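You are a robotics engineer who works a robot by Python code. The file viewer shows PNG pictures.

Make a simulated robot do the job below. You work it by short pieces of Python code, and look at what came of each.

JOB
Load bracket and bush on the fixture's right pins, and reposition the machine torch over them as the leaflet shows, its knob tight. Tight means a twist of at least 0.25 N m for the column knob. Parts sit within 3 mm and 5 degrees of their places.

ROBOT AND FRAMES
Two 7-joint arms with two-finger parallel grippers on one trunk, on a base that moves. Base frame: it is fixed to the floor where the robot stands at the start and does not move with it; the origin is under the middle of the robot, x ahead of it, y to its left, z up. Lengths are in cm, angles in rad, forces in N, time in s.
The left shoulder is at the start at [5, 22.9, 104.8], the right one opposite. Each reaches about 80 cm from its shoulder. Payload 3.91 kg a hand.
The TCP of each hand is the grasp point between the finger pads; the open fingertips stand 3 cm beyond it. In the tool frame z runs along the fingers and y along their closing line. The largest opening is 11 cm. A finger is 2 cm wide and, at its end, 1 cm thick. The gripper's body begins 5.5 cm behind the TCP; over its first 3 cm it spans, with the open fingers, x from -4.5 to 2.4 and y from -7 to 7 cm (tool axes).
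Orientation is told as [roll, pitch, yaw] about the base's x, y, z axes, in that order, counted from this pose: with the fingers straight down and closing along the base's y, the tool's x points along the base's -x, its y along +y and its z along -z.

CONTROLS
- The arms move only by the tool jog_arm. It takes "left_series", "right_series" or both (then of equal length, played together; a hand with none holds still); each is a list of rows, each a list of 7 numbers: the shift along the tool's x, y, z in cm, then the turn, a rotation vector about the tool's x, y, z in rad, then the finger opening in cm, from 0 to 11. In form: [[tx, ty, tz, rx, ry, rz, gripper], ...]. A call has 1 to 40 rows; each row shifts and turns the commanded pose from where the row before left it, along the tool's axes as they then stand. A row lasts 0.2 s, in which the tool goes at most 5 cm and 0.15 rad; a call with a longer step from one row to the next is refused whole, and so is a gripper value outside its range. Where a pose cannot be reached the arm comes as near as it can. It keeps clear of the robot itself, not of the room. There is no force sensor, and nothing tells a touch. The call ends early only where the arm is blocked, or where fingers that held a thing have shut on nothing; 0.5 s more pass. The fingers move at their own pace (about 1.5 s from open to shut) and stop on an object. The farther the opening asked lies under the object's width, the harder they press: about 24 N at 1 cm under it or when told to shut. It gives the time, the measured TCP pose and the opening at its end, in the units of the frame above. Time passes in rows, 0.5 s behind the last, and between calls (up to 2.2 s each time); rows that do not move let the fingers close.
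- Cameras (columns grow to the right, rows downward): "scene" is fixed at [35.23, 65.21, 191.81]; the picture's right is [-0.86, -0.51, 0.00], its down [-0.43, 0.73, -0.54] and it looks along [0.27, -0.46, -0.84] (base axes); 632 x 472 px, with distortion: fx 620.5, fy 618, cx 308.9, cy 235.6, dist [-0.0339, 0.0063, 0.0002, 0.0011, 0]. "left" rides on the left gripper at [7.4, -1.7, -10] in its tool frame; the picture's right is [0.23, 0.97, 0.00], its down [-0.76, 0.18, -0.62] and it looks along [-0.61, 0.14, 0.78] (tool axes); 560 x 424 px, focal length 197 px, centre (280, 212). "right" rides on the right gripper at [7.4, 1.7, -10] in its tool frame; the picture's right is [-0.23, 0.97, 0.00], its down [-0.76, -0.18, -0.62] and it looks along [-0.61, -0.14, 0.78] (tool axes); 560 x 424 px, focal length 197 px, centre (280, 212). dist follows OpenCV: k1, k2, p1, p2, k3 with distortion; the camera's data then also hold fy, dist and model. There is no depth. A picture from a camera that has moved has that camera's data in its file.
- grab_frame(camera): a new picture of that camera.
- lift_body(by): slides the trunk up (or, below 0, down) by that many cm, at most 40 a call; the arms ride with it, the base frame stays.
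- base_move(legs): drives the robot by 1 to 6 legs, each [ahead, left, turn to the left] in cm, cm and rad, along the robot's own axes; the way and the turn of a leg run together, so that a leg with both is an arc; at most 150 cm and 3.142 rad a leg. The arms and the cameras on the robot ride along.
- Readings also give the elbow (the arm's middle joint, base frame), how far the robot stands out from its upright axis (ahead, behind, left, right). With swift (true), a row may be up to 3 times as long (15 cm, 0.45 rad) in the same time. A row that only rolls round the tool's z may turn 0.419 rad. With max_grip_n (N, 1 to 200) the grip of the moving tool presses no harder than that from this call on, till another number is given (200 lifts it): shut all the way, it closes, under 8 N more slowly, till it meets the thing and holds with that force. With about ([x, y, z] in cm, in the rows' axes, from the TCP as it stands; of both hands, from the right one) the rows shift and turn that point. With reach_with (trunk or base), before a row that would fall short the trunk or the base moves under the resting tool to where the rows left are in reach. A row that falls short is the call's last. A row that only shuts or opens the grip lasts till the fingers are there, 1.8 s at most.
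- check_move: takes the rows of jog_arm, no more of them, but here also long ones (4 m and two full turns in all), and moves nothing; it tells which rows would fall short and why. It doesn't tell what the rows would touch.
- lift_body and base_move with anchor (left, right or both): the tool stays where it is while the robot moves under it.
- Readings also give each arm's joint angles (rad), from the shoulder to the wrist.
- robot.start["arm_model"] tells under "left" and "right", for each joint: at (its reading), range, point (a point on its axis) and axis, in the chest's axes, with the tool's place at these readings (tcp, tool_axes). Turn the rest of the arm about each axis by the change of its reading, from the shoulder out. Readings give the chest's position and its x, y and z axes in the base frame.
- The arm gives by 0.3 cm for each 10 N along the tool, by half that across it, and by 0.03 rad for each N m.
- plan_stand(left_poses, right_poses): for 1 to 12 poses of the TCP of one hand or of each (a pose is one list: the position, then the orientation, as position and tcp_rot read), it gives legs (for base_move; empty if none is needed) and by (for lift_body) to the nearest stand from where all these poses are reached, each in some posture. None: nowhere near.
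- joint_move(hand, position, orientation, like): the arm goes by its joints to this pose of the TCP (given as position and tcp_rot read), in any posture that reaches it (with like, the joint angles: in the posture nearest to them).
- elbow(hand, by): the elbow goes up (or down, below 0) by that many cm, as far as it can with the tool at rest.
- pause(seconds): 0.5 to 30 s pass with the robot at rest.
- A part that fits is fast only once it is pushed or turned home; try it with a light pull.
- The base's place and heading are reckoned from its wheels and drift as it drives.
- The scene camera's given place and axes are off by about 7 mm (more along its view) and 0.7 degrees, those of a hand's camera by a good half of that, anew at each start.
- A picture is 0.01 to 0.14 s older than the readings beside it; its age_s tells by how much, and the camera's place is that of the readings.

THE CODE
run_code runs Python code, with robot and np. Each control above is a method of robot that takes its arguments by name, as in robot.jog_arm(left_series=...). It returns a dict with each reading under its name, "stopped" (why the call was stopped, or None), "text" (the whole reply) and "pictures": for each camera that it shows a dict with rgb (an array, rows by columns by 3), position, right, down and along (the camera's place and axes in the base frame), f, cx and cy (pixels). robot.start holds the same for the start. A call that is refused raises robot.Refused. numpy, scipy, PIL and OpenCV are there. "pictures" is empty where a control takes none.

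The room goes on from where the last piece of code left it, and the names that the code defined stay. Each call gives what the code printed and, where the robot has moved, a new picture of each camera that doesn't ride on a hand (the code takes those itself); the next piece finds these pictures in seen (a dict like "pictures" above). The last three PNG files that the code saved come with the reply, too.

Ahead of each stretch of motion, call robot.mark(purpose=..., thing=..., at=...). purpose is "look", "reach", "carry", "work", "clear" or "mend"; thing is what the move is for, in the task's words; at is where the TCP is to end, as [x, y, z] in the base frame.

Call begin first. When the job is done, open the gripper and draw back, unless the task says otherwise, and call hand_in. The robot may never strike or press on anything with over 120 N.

Request:
begin()

```text
The code runs in /workdir/runs/start0.
time: 0.0
left_position: [32.35, 26.17, 125.89]
left_tcp_rot: [0.0, 0.0, 0.0]
left_grip_width: 10.98
left_joint angles: [-0.115, 2.534, 0.77, 1.426, -0.567, 2.011, -2.578]
left_elbow: [9.26, 39.4, 130.42]
right_position: [41.67, -0.12, 123.95]
right_tcp_rot: [0.001, 0.0, 0.0]
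right_grip_width: 10.97
right_joint angles: [2.475, -0.017, -1.803, 0.815, -0.723, 2.011, -2.222]
right_elbow: [24.38, -20.52, 128.92]
trunk travel left (down, up): [-26.8, 23.5]
robot x, y, heading: [-0.06, 0.05, 0.002]
stands out: [46.4, 29.5, 46.9, 29.5]
chest position: [0.09, 0.01, 104.82]
chest axes: [[1.0, 0.0, 0.0], [0.0, 1.0, 0.0], [0.0, 0.0, 1.0]]
at 0 s; pictures: scene
```

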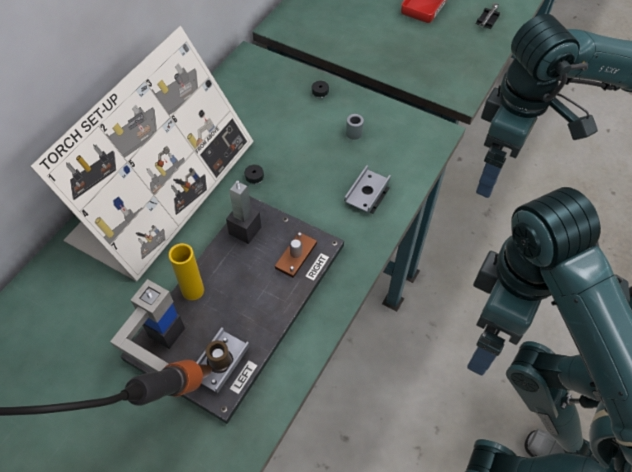

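```python
from PIL import Image
import cv2, json
print(robot.start.keys())
print(robot.start['text'])
print(robot.start['arm_model'])
P={}
for c in ['scene','left','right']:
    r=robot.grab_frame(camera=c)
    p=r['pictures'][c]; P[c]=p
    print(c,{k:v for k,v in p.items() if k!='rgb'})
    Image.fromarray(p['rgb']).resize((p['rgb'].shape[1]*2,p['rgb'].shape[0]*2),Image.LANCZOS).save(f'{c}0.png')
```

```text
dict_keys(['stopped', 'text', 'time', 'left_position', 'left_tcp_rot', 'left_grip_width', 'left_joint angles', 'left_elbow', 'right_position', 'right_tcp_rot', 'right_grip_width', 'right_joint angles', 'right_elbow', 'trunk travel left (down, up)', 'robot x, y, heading', 'stands out', 'chest position', 'chest axes', 'pictures', 'arm_model'])
time: 0.0
left_position: [32.35, 26.17, 125.89]
left_tcp_rot: [0.0, 0.0, 0.0]
left_grip_width: 10.98
left_joint angles: [-0.115, 2.534, 0.77, 1.426, -0.567, 2.011, -2.578]
left_elbow: [9.26, 39.4, 130.42]
right_position: [41.67, -0.12, 123.95]
right_tcp_rot: [0.001, 0.0, 0.0]
right_grip_width: 10.97
right_joint angles: [2.475, -0.017, -1.803, 0.815, -0.723, 2.011, -2.222]
right_elbow: [24.38, -20.52, 128.92]
trunk travel left (down, up): [-26.8, 23.5]
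robot x, y, heading: [-0.06, 0.05, 0.002]
stands out: [46.4, 29.5, 46.9, 29.5]
chest position: [0.09, 0.01, 104.82]
chest axes: [[1.0, 0.0, 0.0], [0.0, 1.0, 0.0], [0.0, 0.0, 1.0]]
{'left': {'at': [-0.11519, 2.53509, 0.76917, 1.42663, -0.56793, 2.00992, -2.57803], 'range': [[-1.15192, 2.96706], [-0.40143, 2.56563], [-2.56563, 2.56563], [0.03491, 2.51327], [-2.86234, 2.86234], [-2.00713, 2.00713], [-3.00197, 3.00197]], 'point': [[5.0, 16.46, 0.0], [5.0, 22.9, 0.0], [5.88, 28.2, 7.59], [9.44, 39.43, 25.92], [16.76, 36.08, 31.53], [32.36, 26.21, 40.21], [32.36, 26.21, 34.71]], 'axis': [[0.0, -1.0, 0.0], [0.9934, 0.0, -0.1149], [-0.0944, -0.57, -0.8162], [0.6439, 0.5904, -0.4867], [-0.765, 0.4836, -0.4254], [0.5344, 0.8452, 0.0], [-0.0002, 0.0001, 1.0]], 'slides': [False, False, False, False, False, False, False], 'tcp': [32.37, 26.21, 21.21], 'tool_axes': [[-1.0, 0.0002, -0.0002], [0.0002, 1.0, -0.0001], [0.0002, -0.0001, -1.0]]}, 'right': {'at': [2.47558, -0.0171, -1.80345, 0.81472, -0.72204, 2.00992, -2.22198], 'range': [[-1.15192, 2.96706], [-0.40143, 2.56563], [-2.56563, 2.56563], [0.03491, 2.51327], [-2.86234, 2.86234], [-2.00713, 2.00713], [-3.00197, 3.00197]], 'point': [[5.0, -16.46, 0.0], [5.0, -22.9, 0.0], [10.75, -22.74, 7.31], [24.49, -20.43, 24.06], [30.42, -14.83, 29.51], [41.6, -0.15, 38.21], [41.61, -0.15, 32.71]], 'axis': [[0.0, -1.0, 0.0], [0.7863, 0.0, -0.6178], [0.6178, 0.017, 0.7862], [-0.7676, 0.2305, 0.5981], [0.5483, 0.7195, 0.4263], [-0.7955, 0.606, 0.0003], [0.0005, 0.0012, -1.0]], 'slides': [False, False, False, False, False, False, False], 'tcp': [41.61, -0.13, 19.21], 'tool_axes': [[-1.0, -0.0002, -0.0005], [-0.0002, 1.0, 0.0012], [0.0005, 0.0012, -1.0]]}}
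scene {'position': array([ 35.23,  65.21, 191.81]), 'right': array([-0.8618, -0.5072,  0.    ]), 'down': array([-0.4274,  0.7262, -0.5384]), 'along': array([ 0.2731, -0.464 , -0.8427]), 'f': 620.5, 'cx': 308.9, 'cy': 235.6, 'fy': 618.0, 'dist': array([-0.0339,  0.0063,  0.0002,  0.0011,  0.    ]), 'model': 'radial', 'age_s': 0.1}
left {'position': array([ 24.98,  24.46, 135.94]), 'right': array([-0.2284,  0.9736,  0.0011]), 'down': array([0.7622, 0.1781, 0.6222]), 'along': array([ 0.6057,  0.1429, -0.7828]), 'f': 196.9, 'cx': 280.0, 'cy': 212.0, 'age_s': 0.034}
right {'position': array([ 34.24,   1.51, 134.14]), 'right': array([2.280e-01, 9.737e-01, 1.000e-04]), 'down': array([ 0.7603, -0.1781,  0.6247]), 'along': array([ 0.6082, -0.1423, -0.7809]), 'f': 196.9, 'cx': 280.0, 'cy': 212.0, 'age_s': 0.04}
at 0 s; pictures: scene0.png, left0.png, right0.png
```

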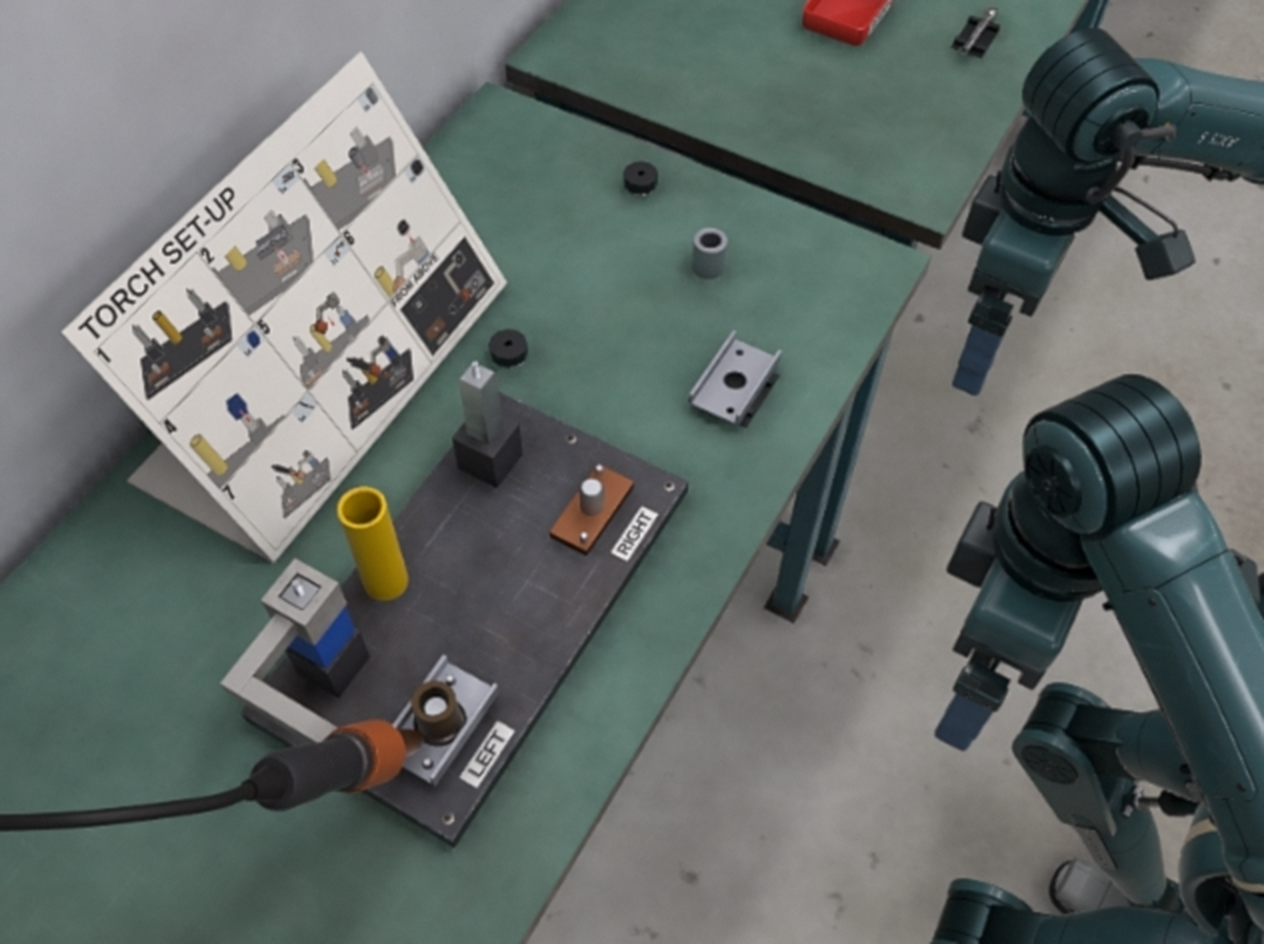

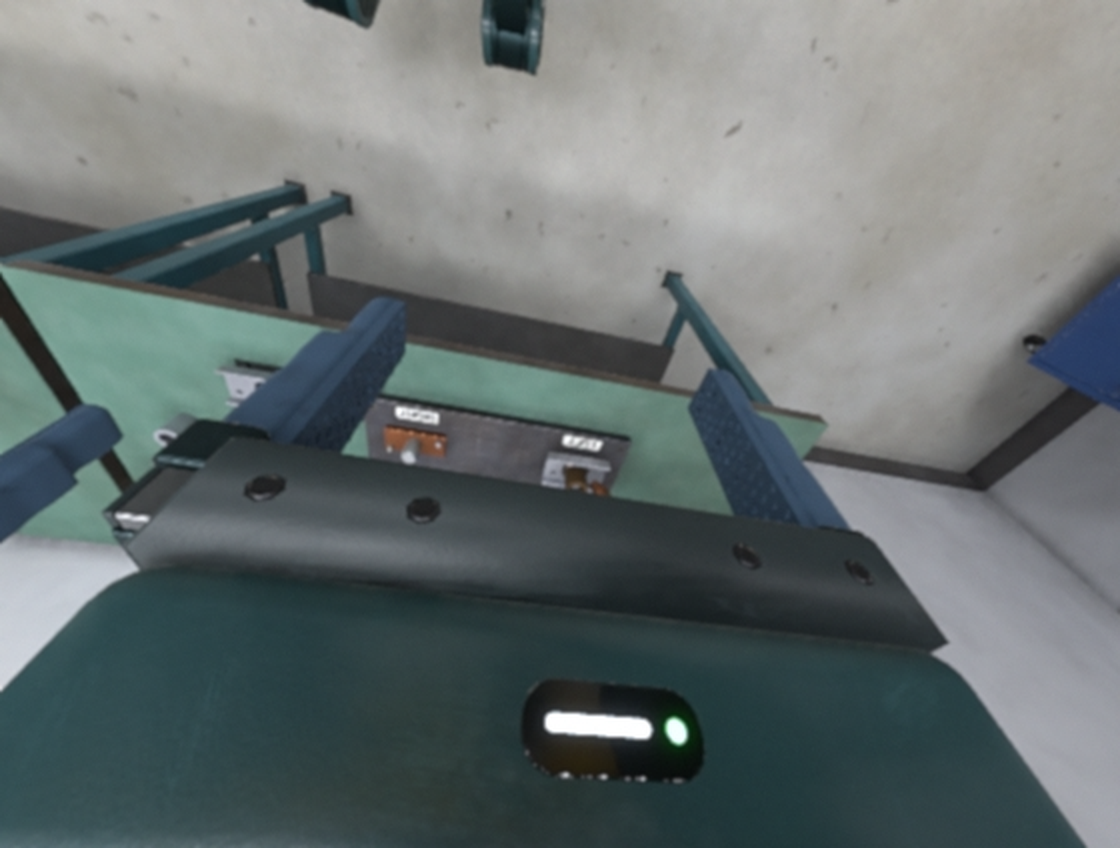

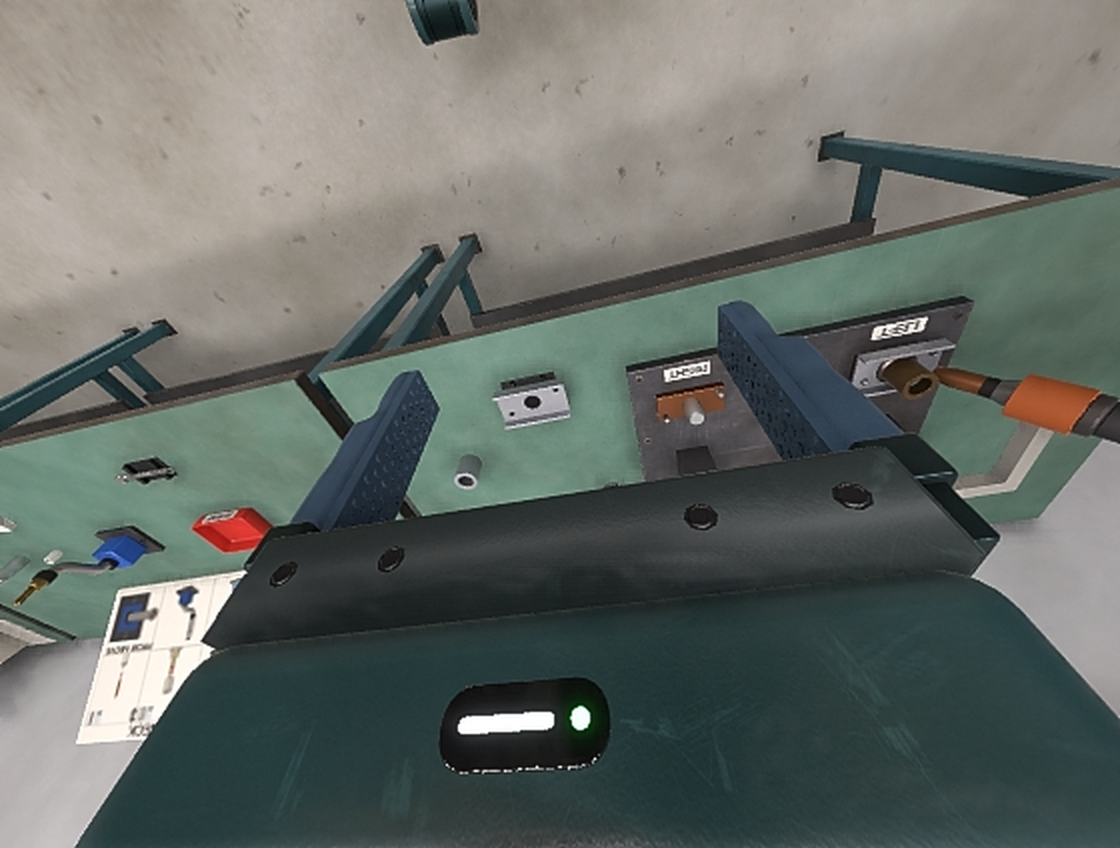

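```python
def avg(c,n=8):
    L=[robot.grab_frame(camera=c)['pictures'][c] for i in range(n)]
    p=dict(L[0]); p['rgb']=np.mean([l['rgb'].astype(np.float32) for l in L],0)
    return p
S0=avg('scene',16)
def u8(a): return np.clip(a,0,255).astype(np.uint8)
src=np.float32([[63,331],[361,52],[508,282],[274,561]])/2-0.25
W,H=1500,1100
M=cv2.getPerspectiveTransform(src,np.float32([[0,0],[W,0],[W,H],[0,H]]))
im=cv2.warpPerspective(S0['rgb'],M,(W,H),flags=cv2.INTER_LANCZOS4)
Image.fromarray(u8(im)).save('leaf.png')
def crop(p,x0,y0,x1,y1,s,name,grid=False):
    a=p['rgb'][y0:y1,x0:x1].astype(np.float32)
    a=cv2.resize(a,None,fx=s,fy=s,interpolation=cv2.INTER_CUBIC)
    a=u8(a).copy()
    Image.fromarray(a).save(name)
crop(S0,90,230,290,430,6,'c1.png')
crop(S0,210,60,410,300,5,'c2.png')
```

```text
at 0 s; pictures: leaf.png, c1.png, c2.png
```

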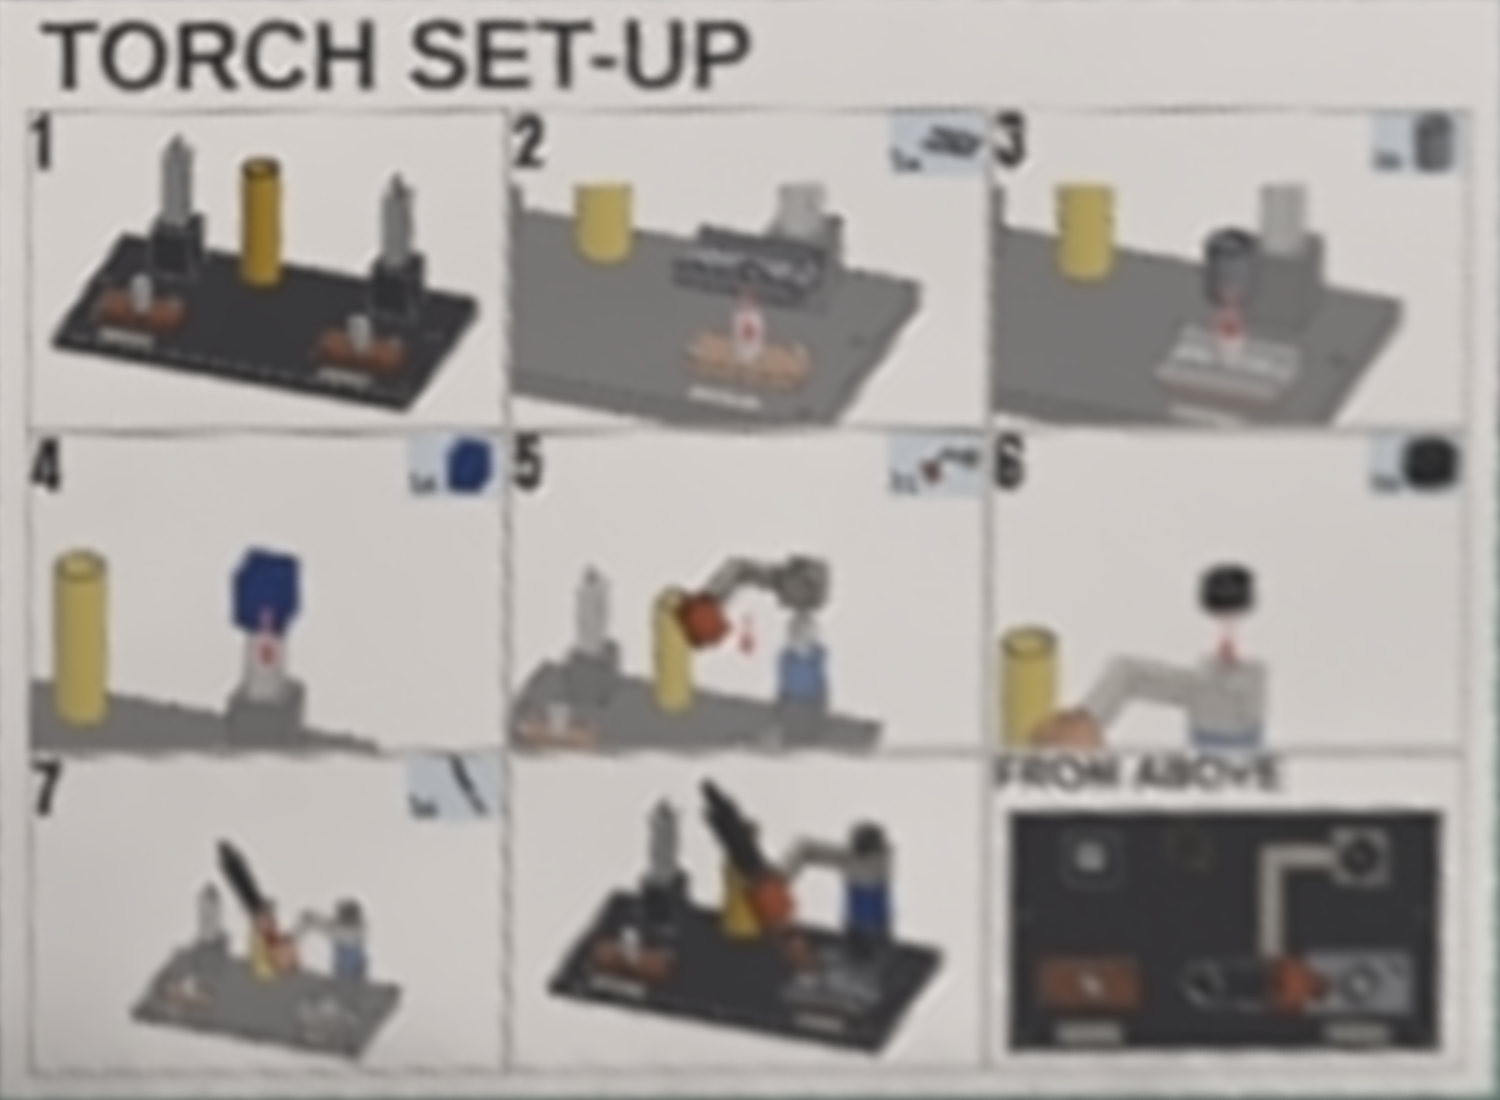

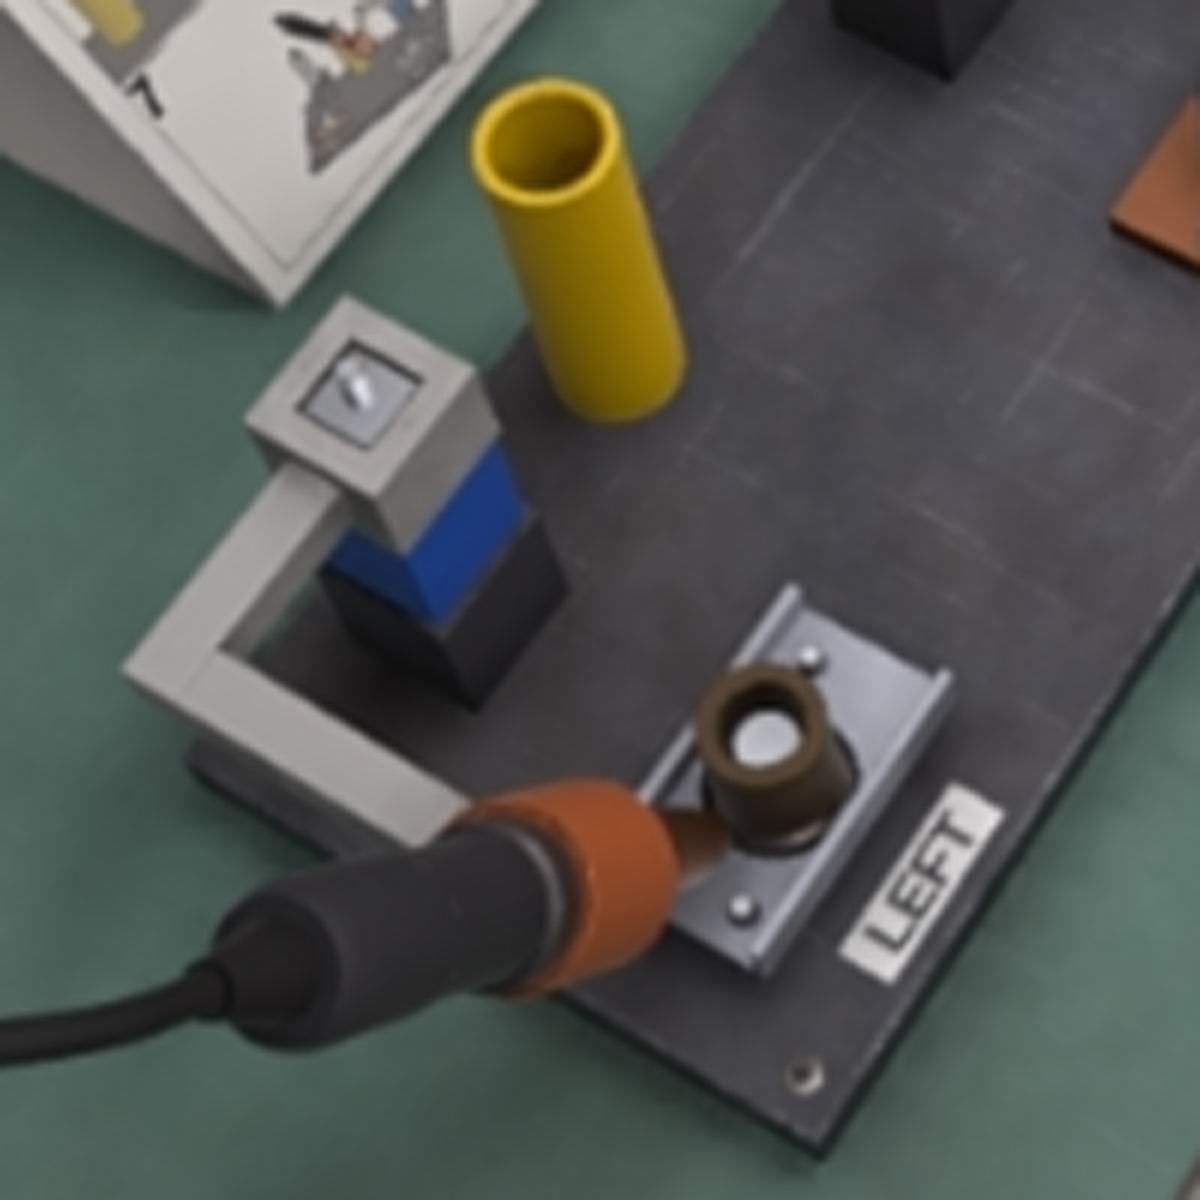

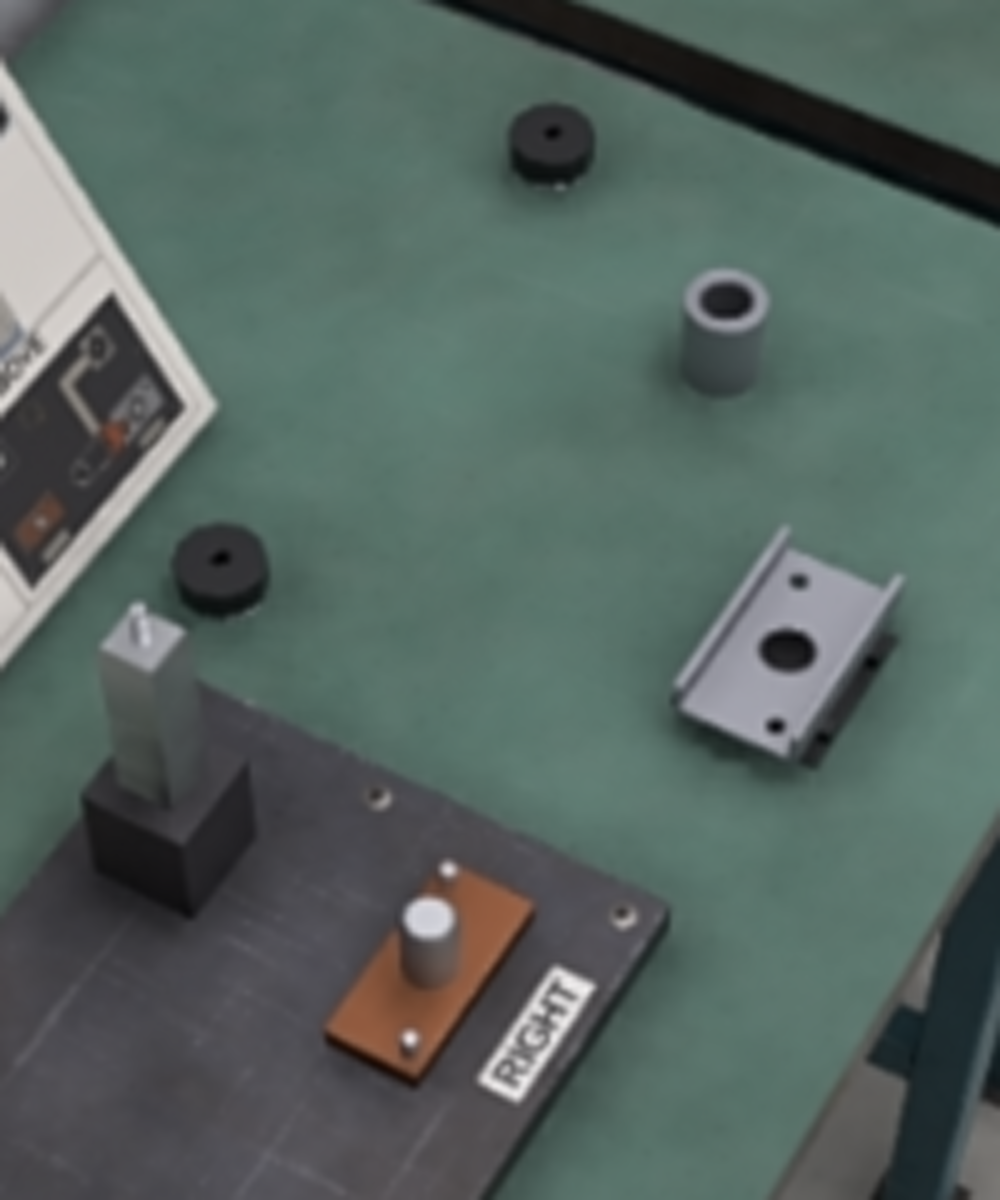

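```python
from PIL import ImageDraw
R0=avg('right',12); L0=avg('left',12)
def crop(p,x0,y0,x1,y1,s,name=None,pts=None,tick=10,gain=1.0,gamma=1.0):
    a=p['rgb'][y0:y1,x0:x1].astype(np.float32)
    a=255*(np.clip(a*gain/255,0,1))**gamma
    a=cv2.resize(a,None,fx=s,fy=s,interpolation=cv2.INTER_CUBIC)
    im=Image.fromarray(u8(a)); d=ImageDraw.Draw(im)
    for x in range((x0//tick+1)*tick,x1,tick):
        X=(x-x0+0.5)*s; d.line([X,0,X,8],fill=(255,255,0)); d.text((X+2,8),str(x),fill=(255,255,0))
    for y in range((y0//tick+1)*tick,y1,tick):
        Y=(y-y0+0.5)*s; d.line([0,Y,8,Y],fill=(255,255,0)); d.text((10,Y-5),str(y),fill=(255,255,0))
    if pts is not None:
        for q in pts:
            X=(q[0]-x0+0.5)*s;Y=(q[1]-y0+0.5)*s
            d.ellipse([X-1.5,Y-1.5,X+1.5,Y+1.5],fill=(255,0,0))
    if name: im.save(name)
    return im
crop(R0,220,160,380,260,8,'c1.png')
crop(R0,400,130,560,270,8,'c2.png')
crop(L0,60,160,330,260,5,'c3.png')
```

```text
at 0 s; pictures: c1.png, c2.png, c3.png
```

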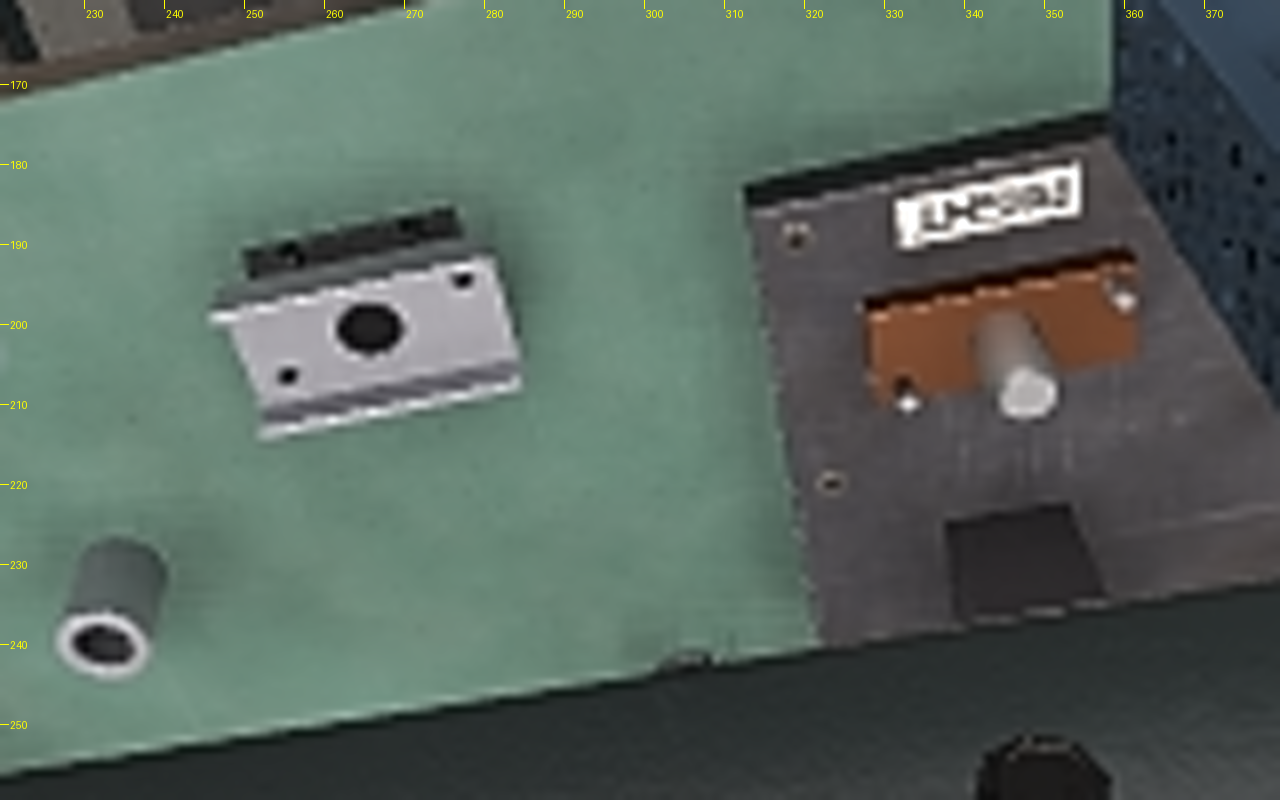

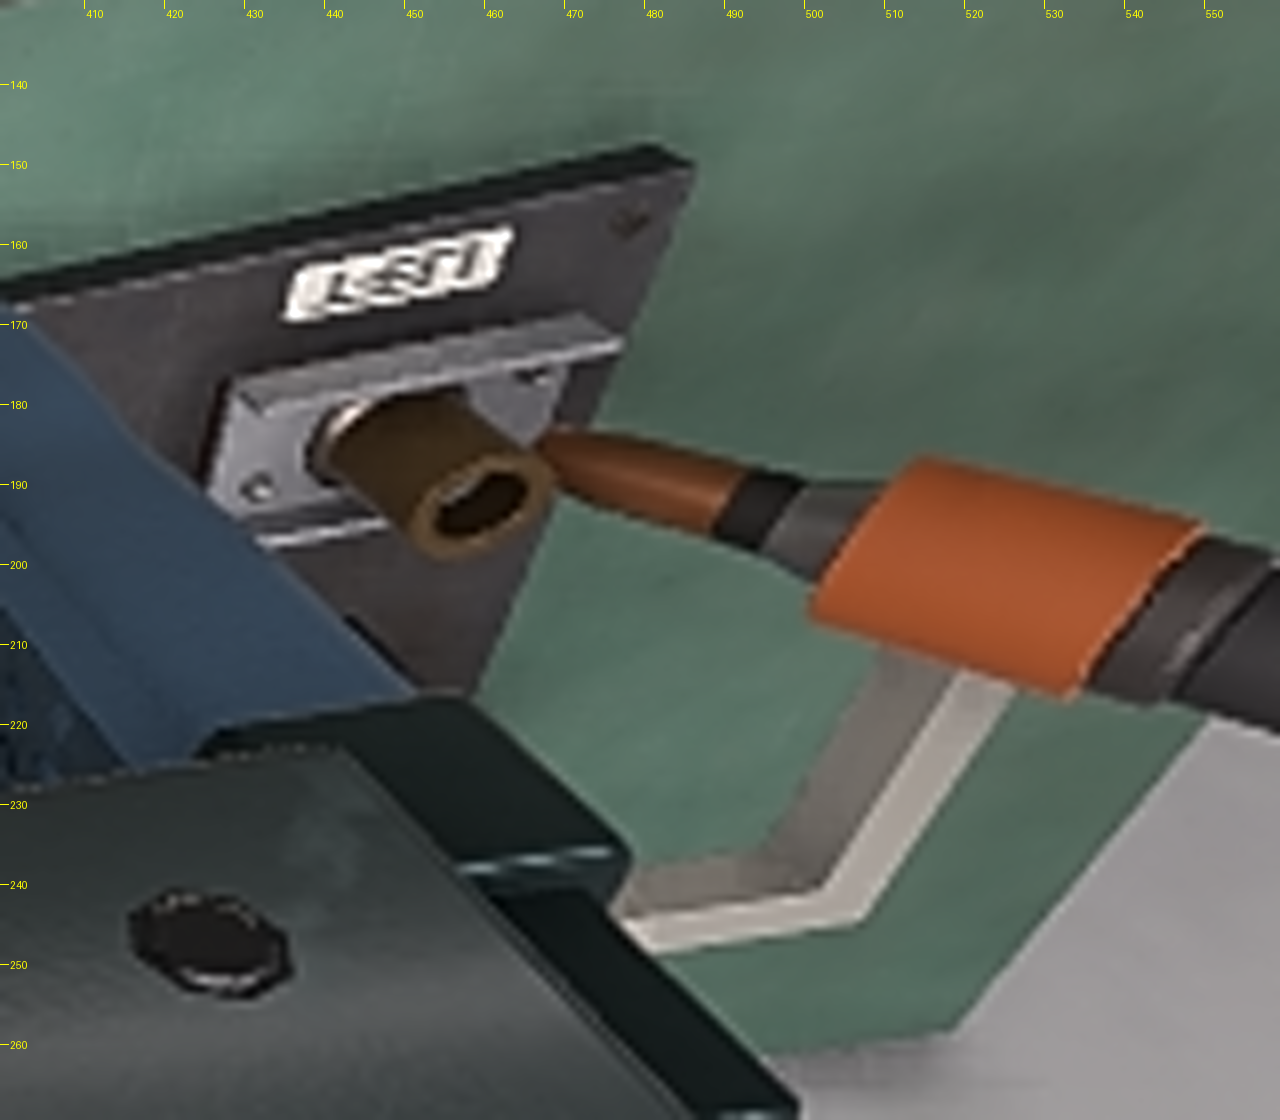

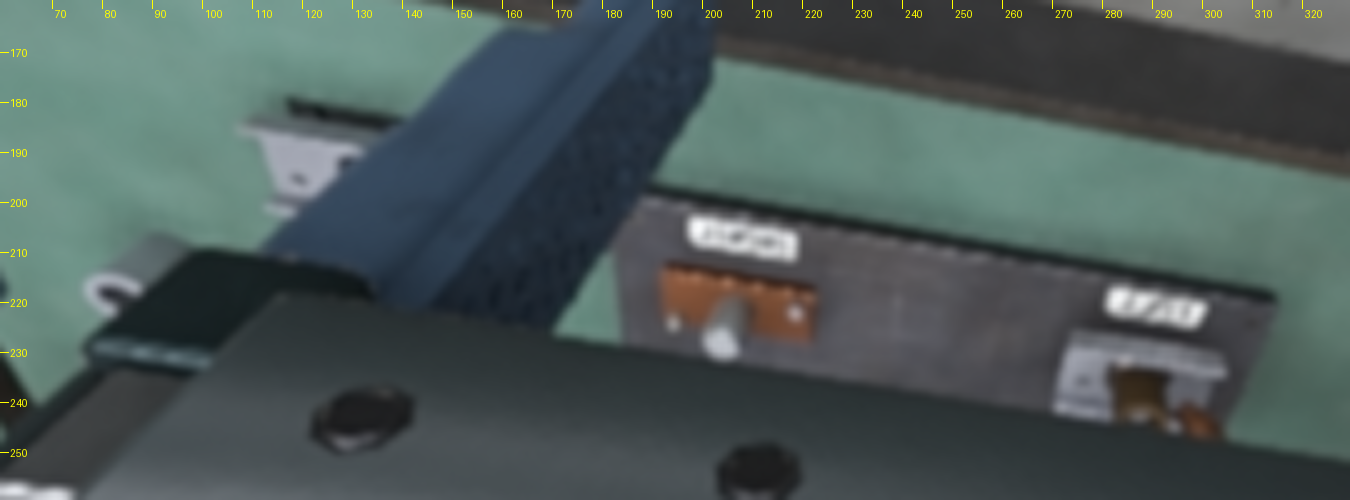

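```python
crop(S0,215,160,355,290,9,'c1.png')
crop(S0,295,70,405,225,8,'c2.png')
crop(S0,100,235,265,430,6,'c3.png')
```

```text
at 0 s; pictures: c1.png, c2.png, c3.png
```

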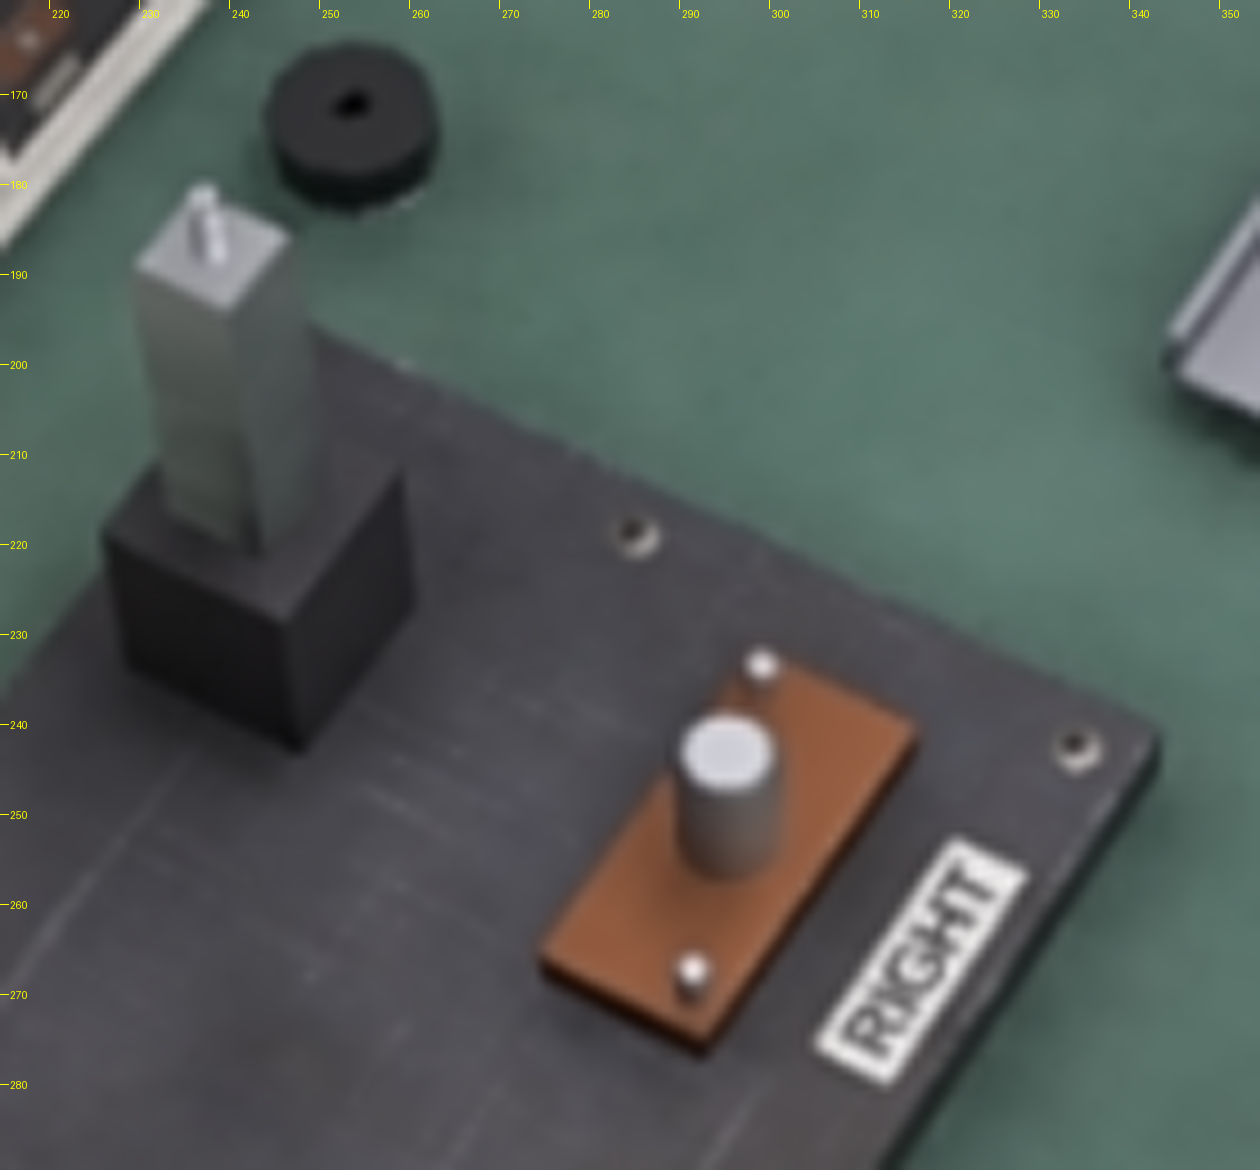

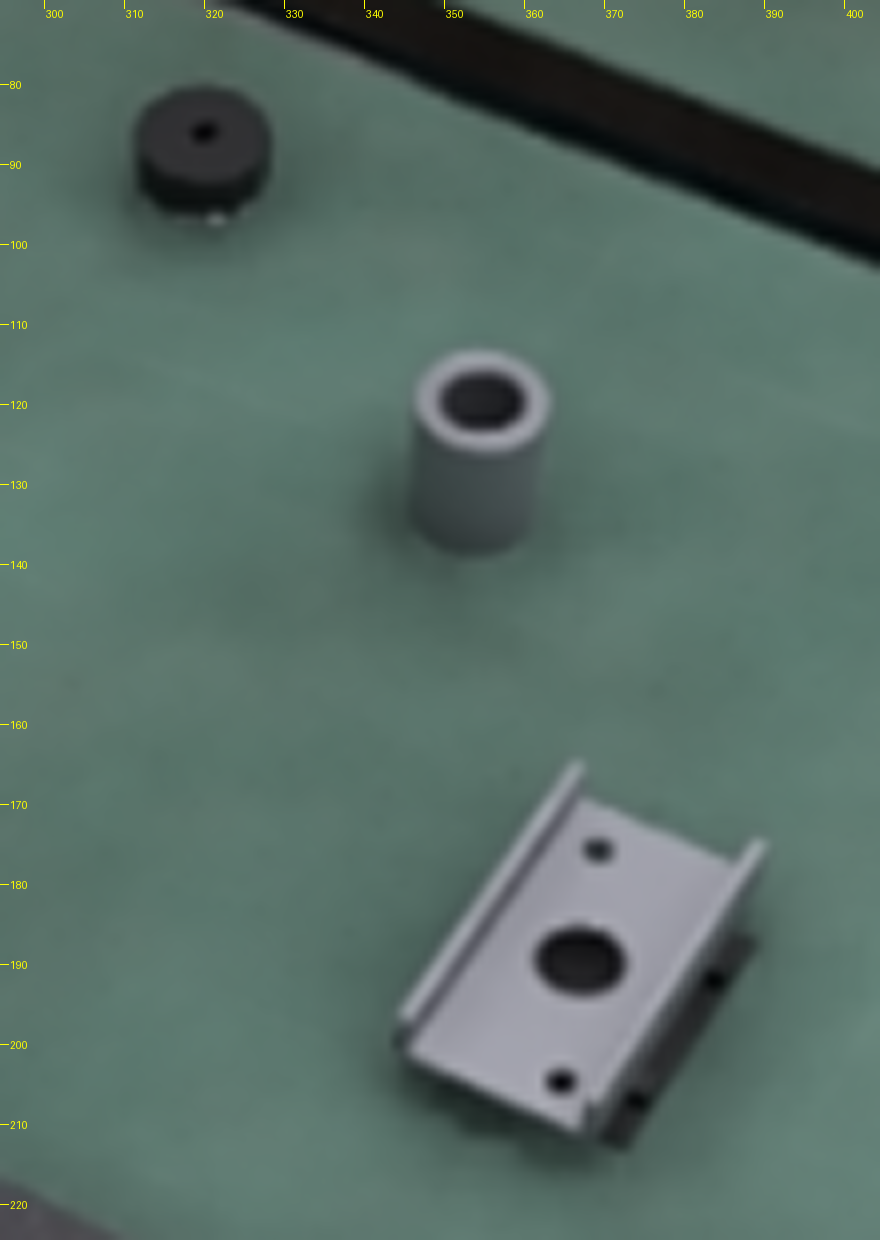

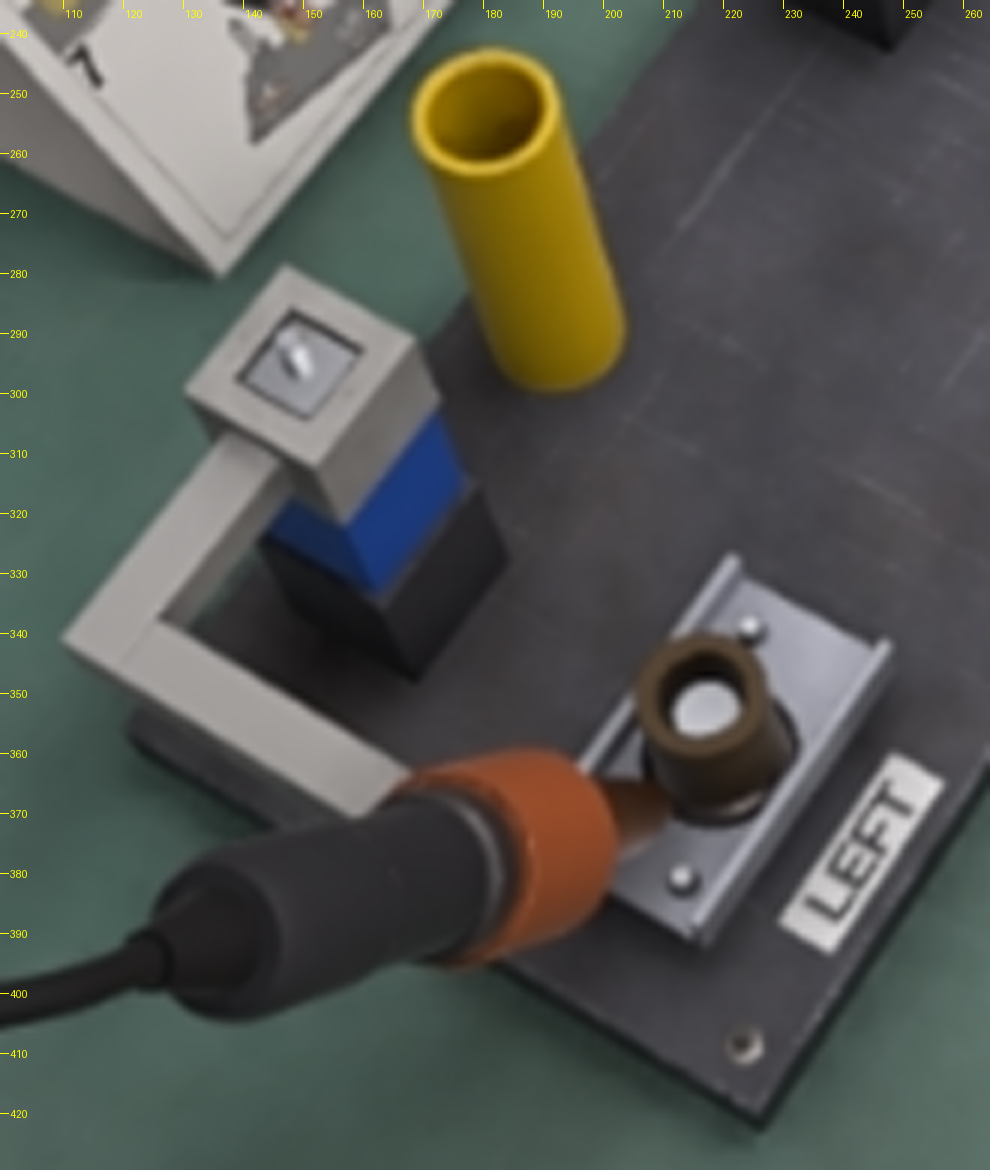

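```python
from scipy.spatial.transform import Rotation as Rot
from scipy.optimize import least_squares
np.set_printoptions(precision=3,suppress=True,linewidth=160)
V={'S0':('scene',S0),'R0':('right',R0),'L0':('left',L0)}
CAL={'scene':np.zeros(6),'left':np.zeros(6),'right':np.zeros(6)}
VE={}
def campose(v,cal=None,ve=None):
    c,p=V[v]; cal=CAL if cal is None else cal; ve=VE if ve is None else ve
    R=np.array([p['right'],p['down'],p['along']]).T
    U,_,Vt=np.linalg.svd(R); R=U@Vt
    d=cal[c]; pos=np.array(p['position'])+R@d[:3]; R=R@Rot.from_rotvec(d[3:]).as_matrix()
    if v in ve:
        e=ve[v]; pos=pos+e[:3]; R=Rot.from_rotvec(e[3:]).as_matrix()@R
    return pos,R
def proj_(p,pos,R,X):
    q=(np.atleast_2d(X)-pos)@R; x=q[:,0]/q[:,2]; y=q[:,1]/q[:,2]
    if 'dist' in p:
        k1,k2,p1,p2,k3=p['dist']; r2=x*x+y*y; k=1+k1*r2+k2*r2*r2
        x,y=x*k+2*p1*x*y+p2*(r2+2*x*x), y*k+p1*(r2+2*y*y)+2*p2*x*y
    return np.c_[p['f']*x+p['cx']-0.5,p.get('fy',p['f'])*y+p['cy']-0.5]
def proj(v,X): return proj_(V[v][1],*campose(v),np.array(X,float))
def ray(v,uv):
    p=V[v][1]; pos,R=campose(v)
    x=(uv[0]+0.5-p['cx'])/p['f']; y=(uv[1]+0.5-p['cy'])/p.get('fy',p['f'])
    if 'dist' in p:
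        x,y=cv2.undistortPoints(np.array([[[x,y]]]),np.eye(3),np.array(p['dist']))[0,0]
    d=R@np.array([x,y,1]); return pos,d/np.linalg.norm(d)
def onz(v,uv,z):
    o,d=ray(v,uv); return o+d*(z-o[2])/d[2]
OBS={}
def add(v,x0,y0,s,**kw):
    for k,(X,Y) in kw.items(): OBS[(v,k)]=np.array([x0+X/s-0.5,y0+Y/s-0.5])
add('S0',215,160,9,pinR=(727,752),pR1=(762,664),pR2=(692,969),scrFR=(1077,749),scrMR=(636,535),lbR_a=(1029,876),lbR_b=(957,836),lbR_c=(813,1047),lbR_d=(888,1086),cFR=(1162,735),padR_FR=(919,732),padR_FL=(704,1040),padR_BL=(539,957))
add('S0',295,70,8,bush=(483,400),brC=(580,961),br1=(598,850),br2=(561,1081))
add('S0',100,235,6,scrFL=(744,1045),lbL_a=(945,779),lbL_b=(895,752),lbL_c=(779,922),lbL_d=(829,954),bushL=(702,694),cFL=(762,1117),elbow=(61,637),pL1=(751,628),pL2=(682,878))
add('R0',220,160,8,pinR=(1028,393),pR1=(908,403),pR2=(1124,299),scrFR=(796,236),scrMR=(831,483),lbR_a=(894,199),lbR_b=(900,251),lbR_c=(1083,214),lbR_d=(1080,161),cFR=(747,209),padR_FR=(864,314),padR_FL=(1137,262),padR_BL=(1138,356),bush=(103,644),brC=(369,328),br1=(288,376),br2=(462,280))
add('R0',400,130,8,scrFL=(629,219),lbL_a=(298,266),lbL_b=(282,324),lbL_c=(496,282),lbL_d=(515,225),bushL=(480,503),cFL=(697,166),elbow=(862,918),pL1=(258,489))
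add('L0',60,160,5,pinR=(721,342),pR1=(673,324),pR2=(796,313),lbR_a=(688,215),lbR_b=(690,247),lbR_c=(797,263),lbR_d=(798,232),lbL_a=(1109,285),lbL_b=(1104,315),lbL_c=(1203,331),lbL_d=(1210,301),cFL=(1277,305),bush=(112,293))
def tri(name,views=None):
    A=np.zeros((3,3));b=np.zeros(3)
    for (v,k),uv in OBS.items():
        if k==name and (views is None or v in views):
            o,d=ray(v,uv); M=np.eye(3)-np.outer(d,d); A+=M;b+=M@o
    return np.linalg.solve(A,b)
from collections import Counter
PT={}
SAMEZ=[['scrFR','scrMR','scrFL'],['lbR_a','lbR_b','lbR_c','lbR_d','lbL_a','lbL_b','lbL_c','lbL_d','cFR','cFL'],['padR_FR','padR_FL','padR_BL'],['brC','br1','br2'],['pR1','pR2']]
EXTRA=[]
def BA(verbose=True):
    cnt=Counter(k for v,k in OBS); names=[k for k in cnt if cnt[k]>1]
    hv=sorted({v for v,k in OBS if V[v][0]!='scene'})
    x0=np.concatenate([CAL['scene'],CAL['left'],CAL['right']]+[np.zeros(6) for v in hv]+[tri(n) for n in names])
    byv={}
    for (v,k),uv in OBS.items():
        if k in names: byv.setdefault(v,[]).append((k,uv))
    def un(x):
        cal={'scene':x[:6],'left':x[6:12],'right':x[12:18]}
        ve={v:x[18+6*i:24+6*i] for i,v in enumerate(hv)}; o=18+6*len(hv)
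        return cal,ve,{n:x[o+3*i:o+3*i+3] for i,n in enumerate(names)}
    def f(x):
        cal,ve,pt=un(x); r=[cal['scene']/np.array([.45,.45,.8,.008,.008,.008])]
        for c in ['left','right']: r.append(cal[c]/np.array([.25,.25,.4,.005,.005,.005]))
        for v in hv: r.append(ve[v]/np.array([.04,.04,.04,.001,.001,.001]))
        for v,l in byv.items():
            r.append(((proj_(V[v][1],*campose(v,cal,ve),np.array([pt[k] for k,_ in l]))-np.array([u for _,u in l]))/0.4).ravel())
        for g in SAMEZ:
            z=np.array([pt[k][2] for k in g if k in pt]); 
            if len(z)>1: r.append((z-z.mean())/0.03)
        for e in EXTRA: r.append(np.atleast_1d(e(cal,pt)))
        return np.concatenate(r)
    s=least_squares(f,x0,loss='soft_l1',f_scale=2.0,x_scale='jac')
    cal,ve,pt=un(s.x); CAL.update(cal); VE.update(ve); PT.update(pt)
    C=np.linalg.inv(s.jac.T@s.jac); sd=np.sqrt(np.diag(C)); _,_,sp=un(sd)
    if verbose:
        print(CAL, sd[:18])
        for n in names: print(n,pt[n],'sd',sp[n],{v:np.round(proj(v,pt[n])[0]-uv,1).tolist() for (v,k),uv in OBS.items() if k==n})
BA()
```

```text
{'scene': array([-0.125, -0.054, -0.237,  0.014, -0.001, -0.004]), 'left': array([-0.117, -0.037,  0.123,  0.002,  0.005, -0.   ]), 'right': array([ 0.078, -0.043, -0.198,  0.001, -0.005,  0.   ])} [0.41  0.386 0.685 0.004 0.004 0.004 0.218 0.223 0.303 0.004 0.004 0.003 0.23  0.222 0.314 0.004 0.004 0.003]
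pinR [69.834 11.79  92.447] sd [0.503 0.276 0.587] {'S0': [0.1, 0.3], 'R0': [-0.2, 0.2], 'L0': [-0.0, 0.3]}
pR1 [71.175  8.224 90.225] sd [0.521 0.292 0.605] {'S0': [0.0, 0.1], 'R0': [-0.0, 0.0], 'L0': [-0.1, 0.1]}
pR2 [68.423 15.616 90.225] sd [0.493 0.268 0.604] {'S0': [0.0, 0.2], 'R0': [0.0, 0.3], 'L0': [-0.1, -0.1]}
scrFR [64.797  5.326 88.016] sd [0.473 0.302 0.63 ] {'S0': [0.1, -0.0], 'R0': [0.1, 0.1]}
scrMR [76.271  5.398 88.019] sd [0.58  0.325 0.631] {'S0': [-0.1, -0.1], 'R0': [-0.0, -0.2]}
lbR_a [64.052  8.716 88.087] sd [0.461 0.283 0.617] {'S0': [0.2, -0.2], 'R0': [0.1, 0.1], 'L0': [0.3, 0.1]}
lbR_b [66.047  8.719 88.099] sd [0.481 0.286 0.617] {'S0': [-0.6, -0.2], 'R0': [-0.1, -0.3], 'L0': [0.0, -1.1]}
lbR_c [65.999 14.926 88.096] sd [0.479 0.271 0.617] {'S0': [-0.5, -0.0], 'R0': [0.2, -0.3], 'L0': [-0.6, -0.8]}
lbR_d [64.005 14.889 88.085] sd [0.459 0.269 0.617] {'S0': [0.2, 0.1], 'R0': [0.4, 0.1], 'L0': [-0.6, 0.3]}
cFR [63.34   3.985 88.083] sd [0.459 0.31  0.617] {'S0': [0.3, -0.4], 'R0': [0.7, 0.1]}
padR_FR [67.74   7.264 89.076] sd [0.493 0.295 0.615] {'S0': [0.0, -0.3], 'R0': [0.3, -0.2]}
padR_FL [67.706 16.382 89.079] sd [0.489 0.271 0.615] {'S0': [-0.1, -0.1], 'R0': [0.0, -0.1]}
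padR_BL [71.8   16.464 89.081] sd [0.527 0.279 0.615] {'S0': [-0.1, 0.0], 'R0': [-0.1, -0.1]}
bush [ 76.33  -24.514  90.192] sd [0.642 0.599 0.707] {'S0': [0.2, 0.1], 'R0': [-0.5, 0.1], 'L0': [0.3, 0.3]}
brC [ 65.505 -10.168  87.582] sd [0.513 0.429 0.695] {'S0': [0.1, 0.0], 'R0': [0.1, 0.2]}
br1 [ 66.865 -13.735  87.584] sd [0.529 0.465 0.695] {'S0': [-0.0, 0.1], 'R0': [-0.1, 0.1]}
br2 [64.134 -6.397 87.585] sd [0.496 0.394 0.694] {'S0': [-0.1, 0.0], 'R0': [-0.1, -0.1]}
scrFL [64.46  44.244 88.018] sd [0.473 0.377 0.63 ] {'S0': [0.0, 0.0], 'R0': [-0.0, 0.0]}
lbL_a [63.838 34.661 88.091] sd [0.462 0.316 0.617] {'S0': [0.4, 0.3], 'R0': [-0.5, 0.4], 'L0': [0.8, 0.7]}
lbL_b [65.734 34.691 88.098] sd [0.477 0.317 0.617] {'S0': [-0.3, -0.3], 'R0': [-0.2, -0.1], 'L0': [0.5, -0.9]}
lbL_c [65.689 40.851 88.105] sd [0.482 0.355 0.617] {'S0': [-0.5, 0.3], 'R0': [-0.1, -0.2], 'L0': [-0.9, -1.0]}
lbL_d [63.813 40.858 88.09 ] sd [0.464 0.352 0.617] {'S0': [0.1, 0.4], 'R0': [-0.0, -0.0], 'L0': [-0.6, 0.8]}
bushL [69.567 37.787 93.983] sd [0.496 0.331 0.57 ] {'S0': [0.0, 0.0], 'R0': [-0.0, 0.0]}
cFL [62.921 45.548 88.078] sd [0.461 0.386 0.617] {'S0': [0.1, -0.9], 'R0': [0.2, -0.4], 'L0': [0.8, 0.4]}
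elbow [ 82.368  47.264 101.443] sd [0.612 0.403 0.532] {'S0': [0.1, 0.2], 'R0': [-0.1, 0.3]}
pL1 [70.953 34.177 89.868] sd [0.518 0.319 0.615] {'S0': [0.1, 0.1], 'R0': [-0.0, 0.2]}
at 0 s; pictures: none, as the robot has not moved
```

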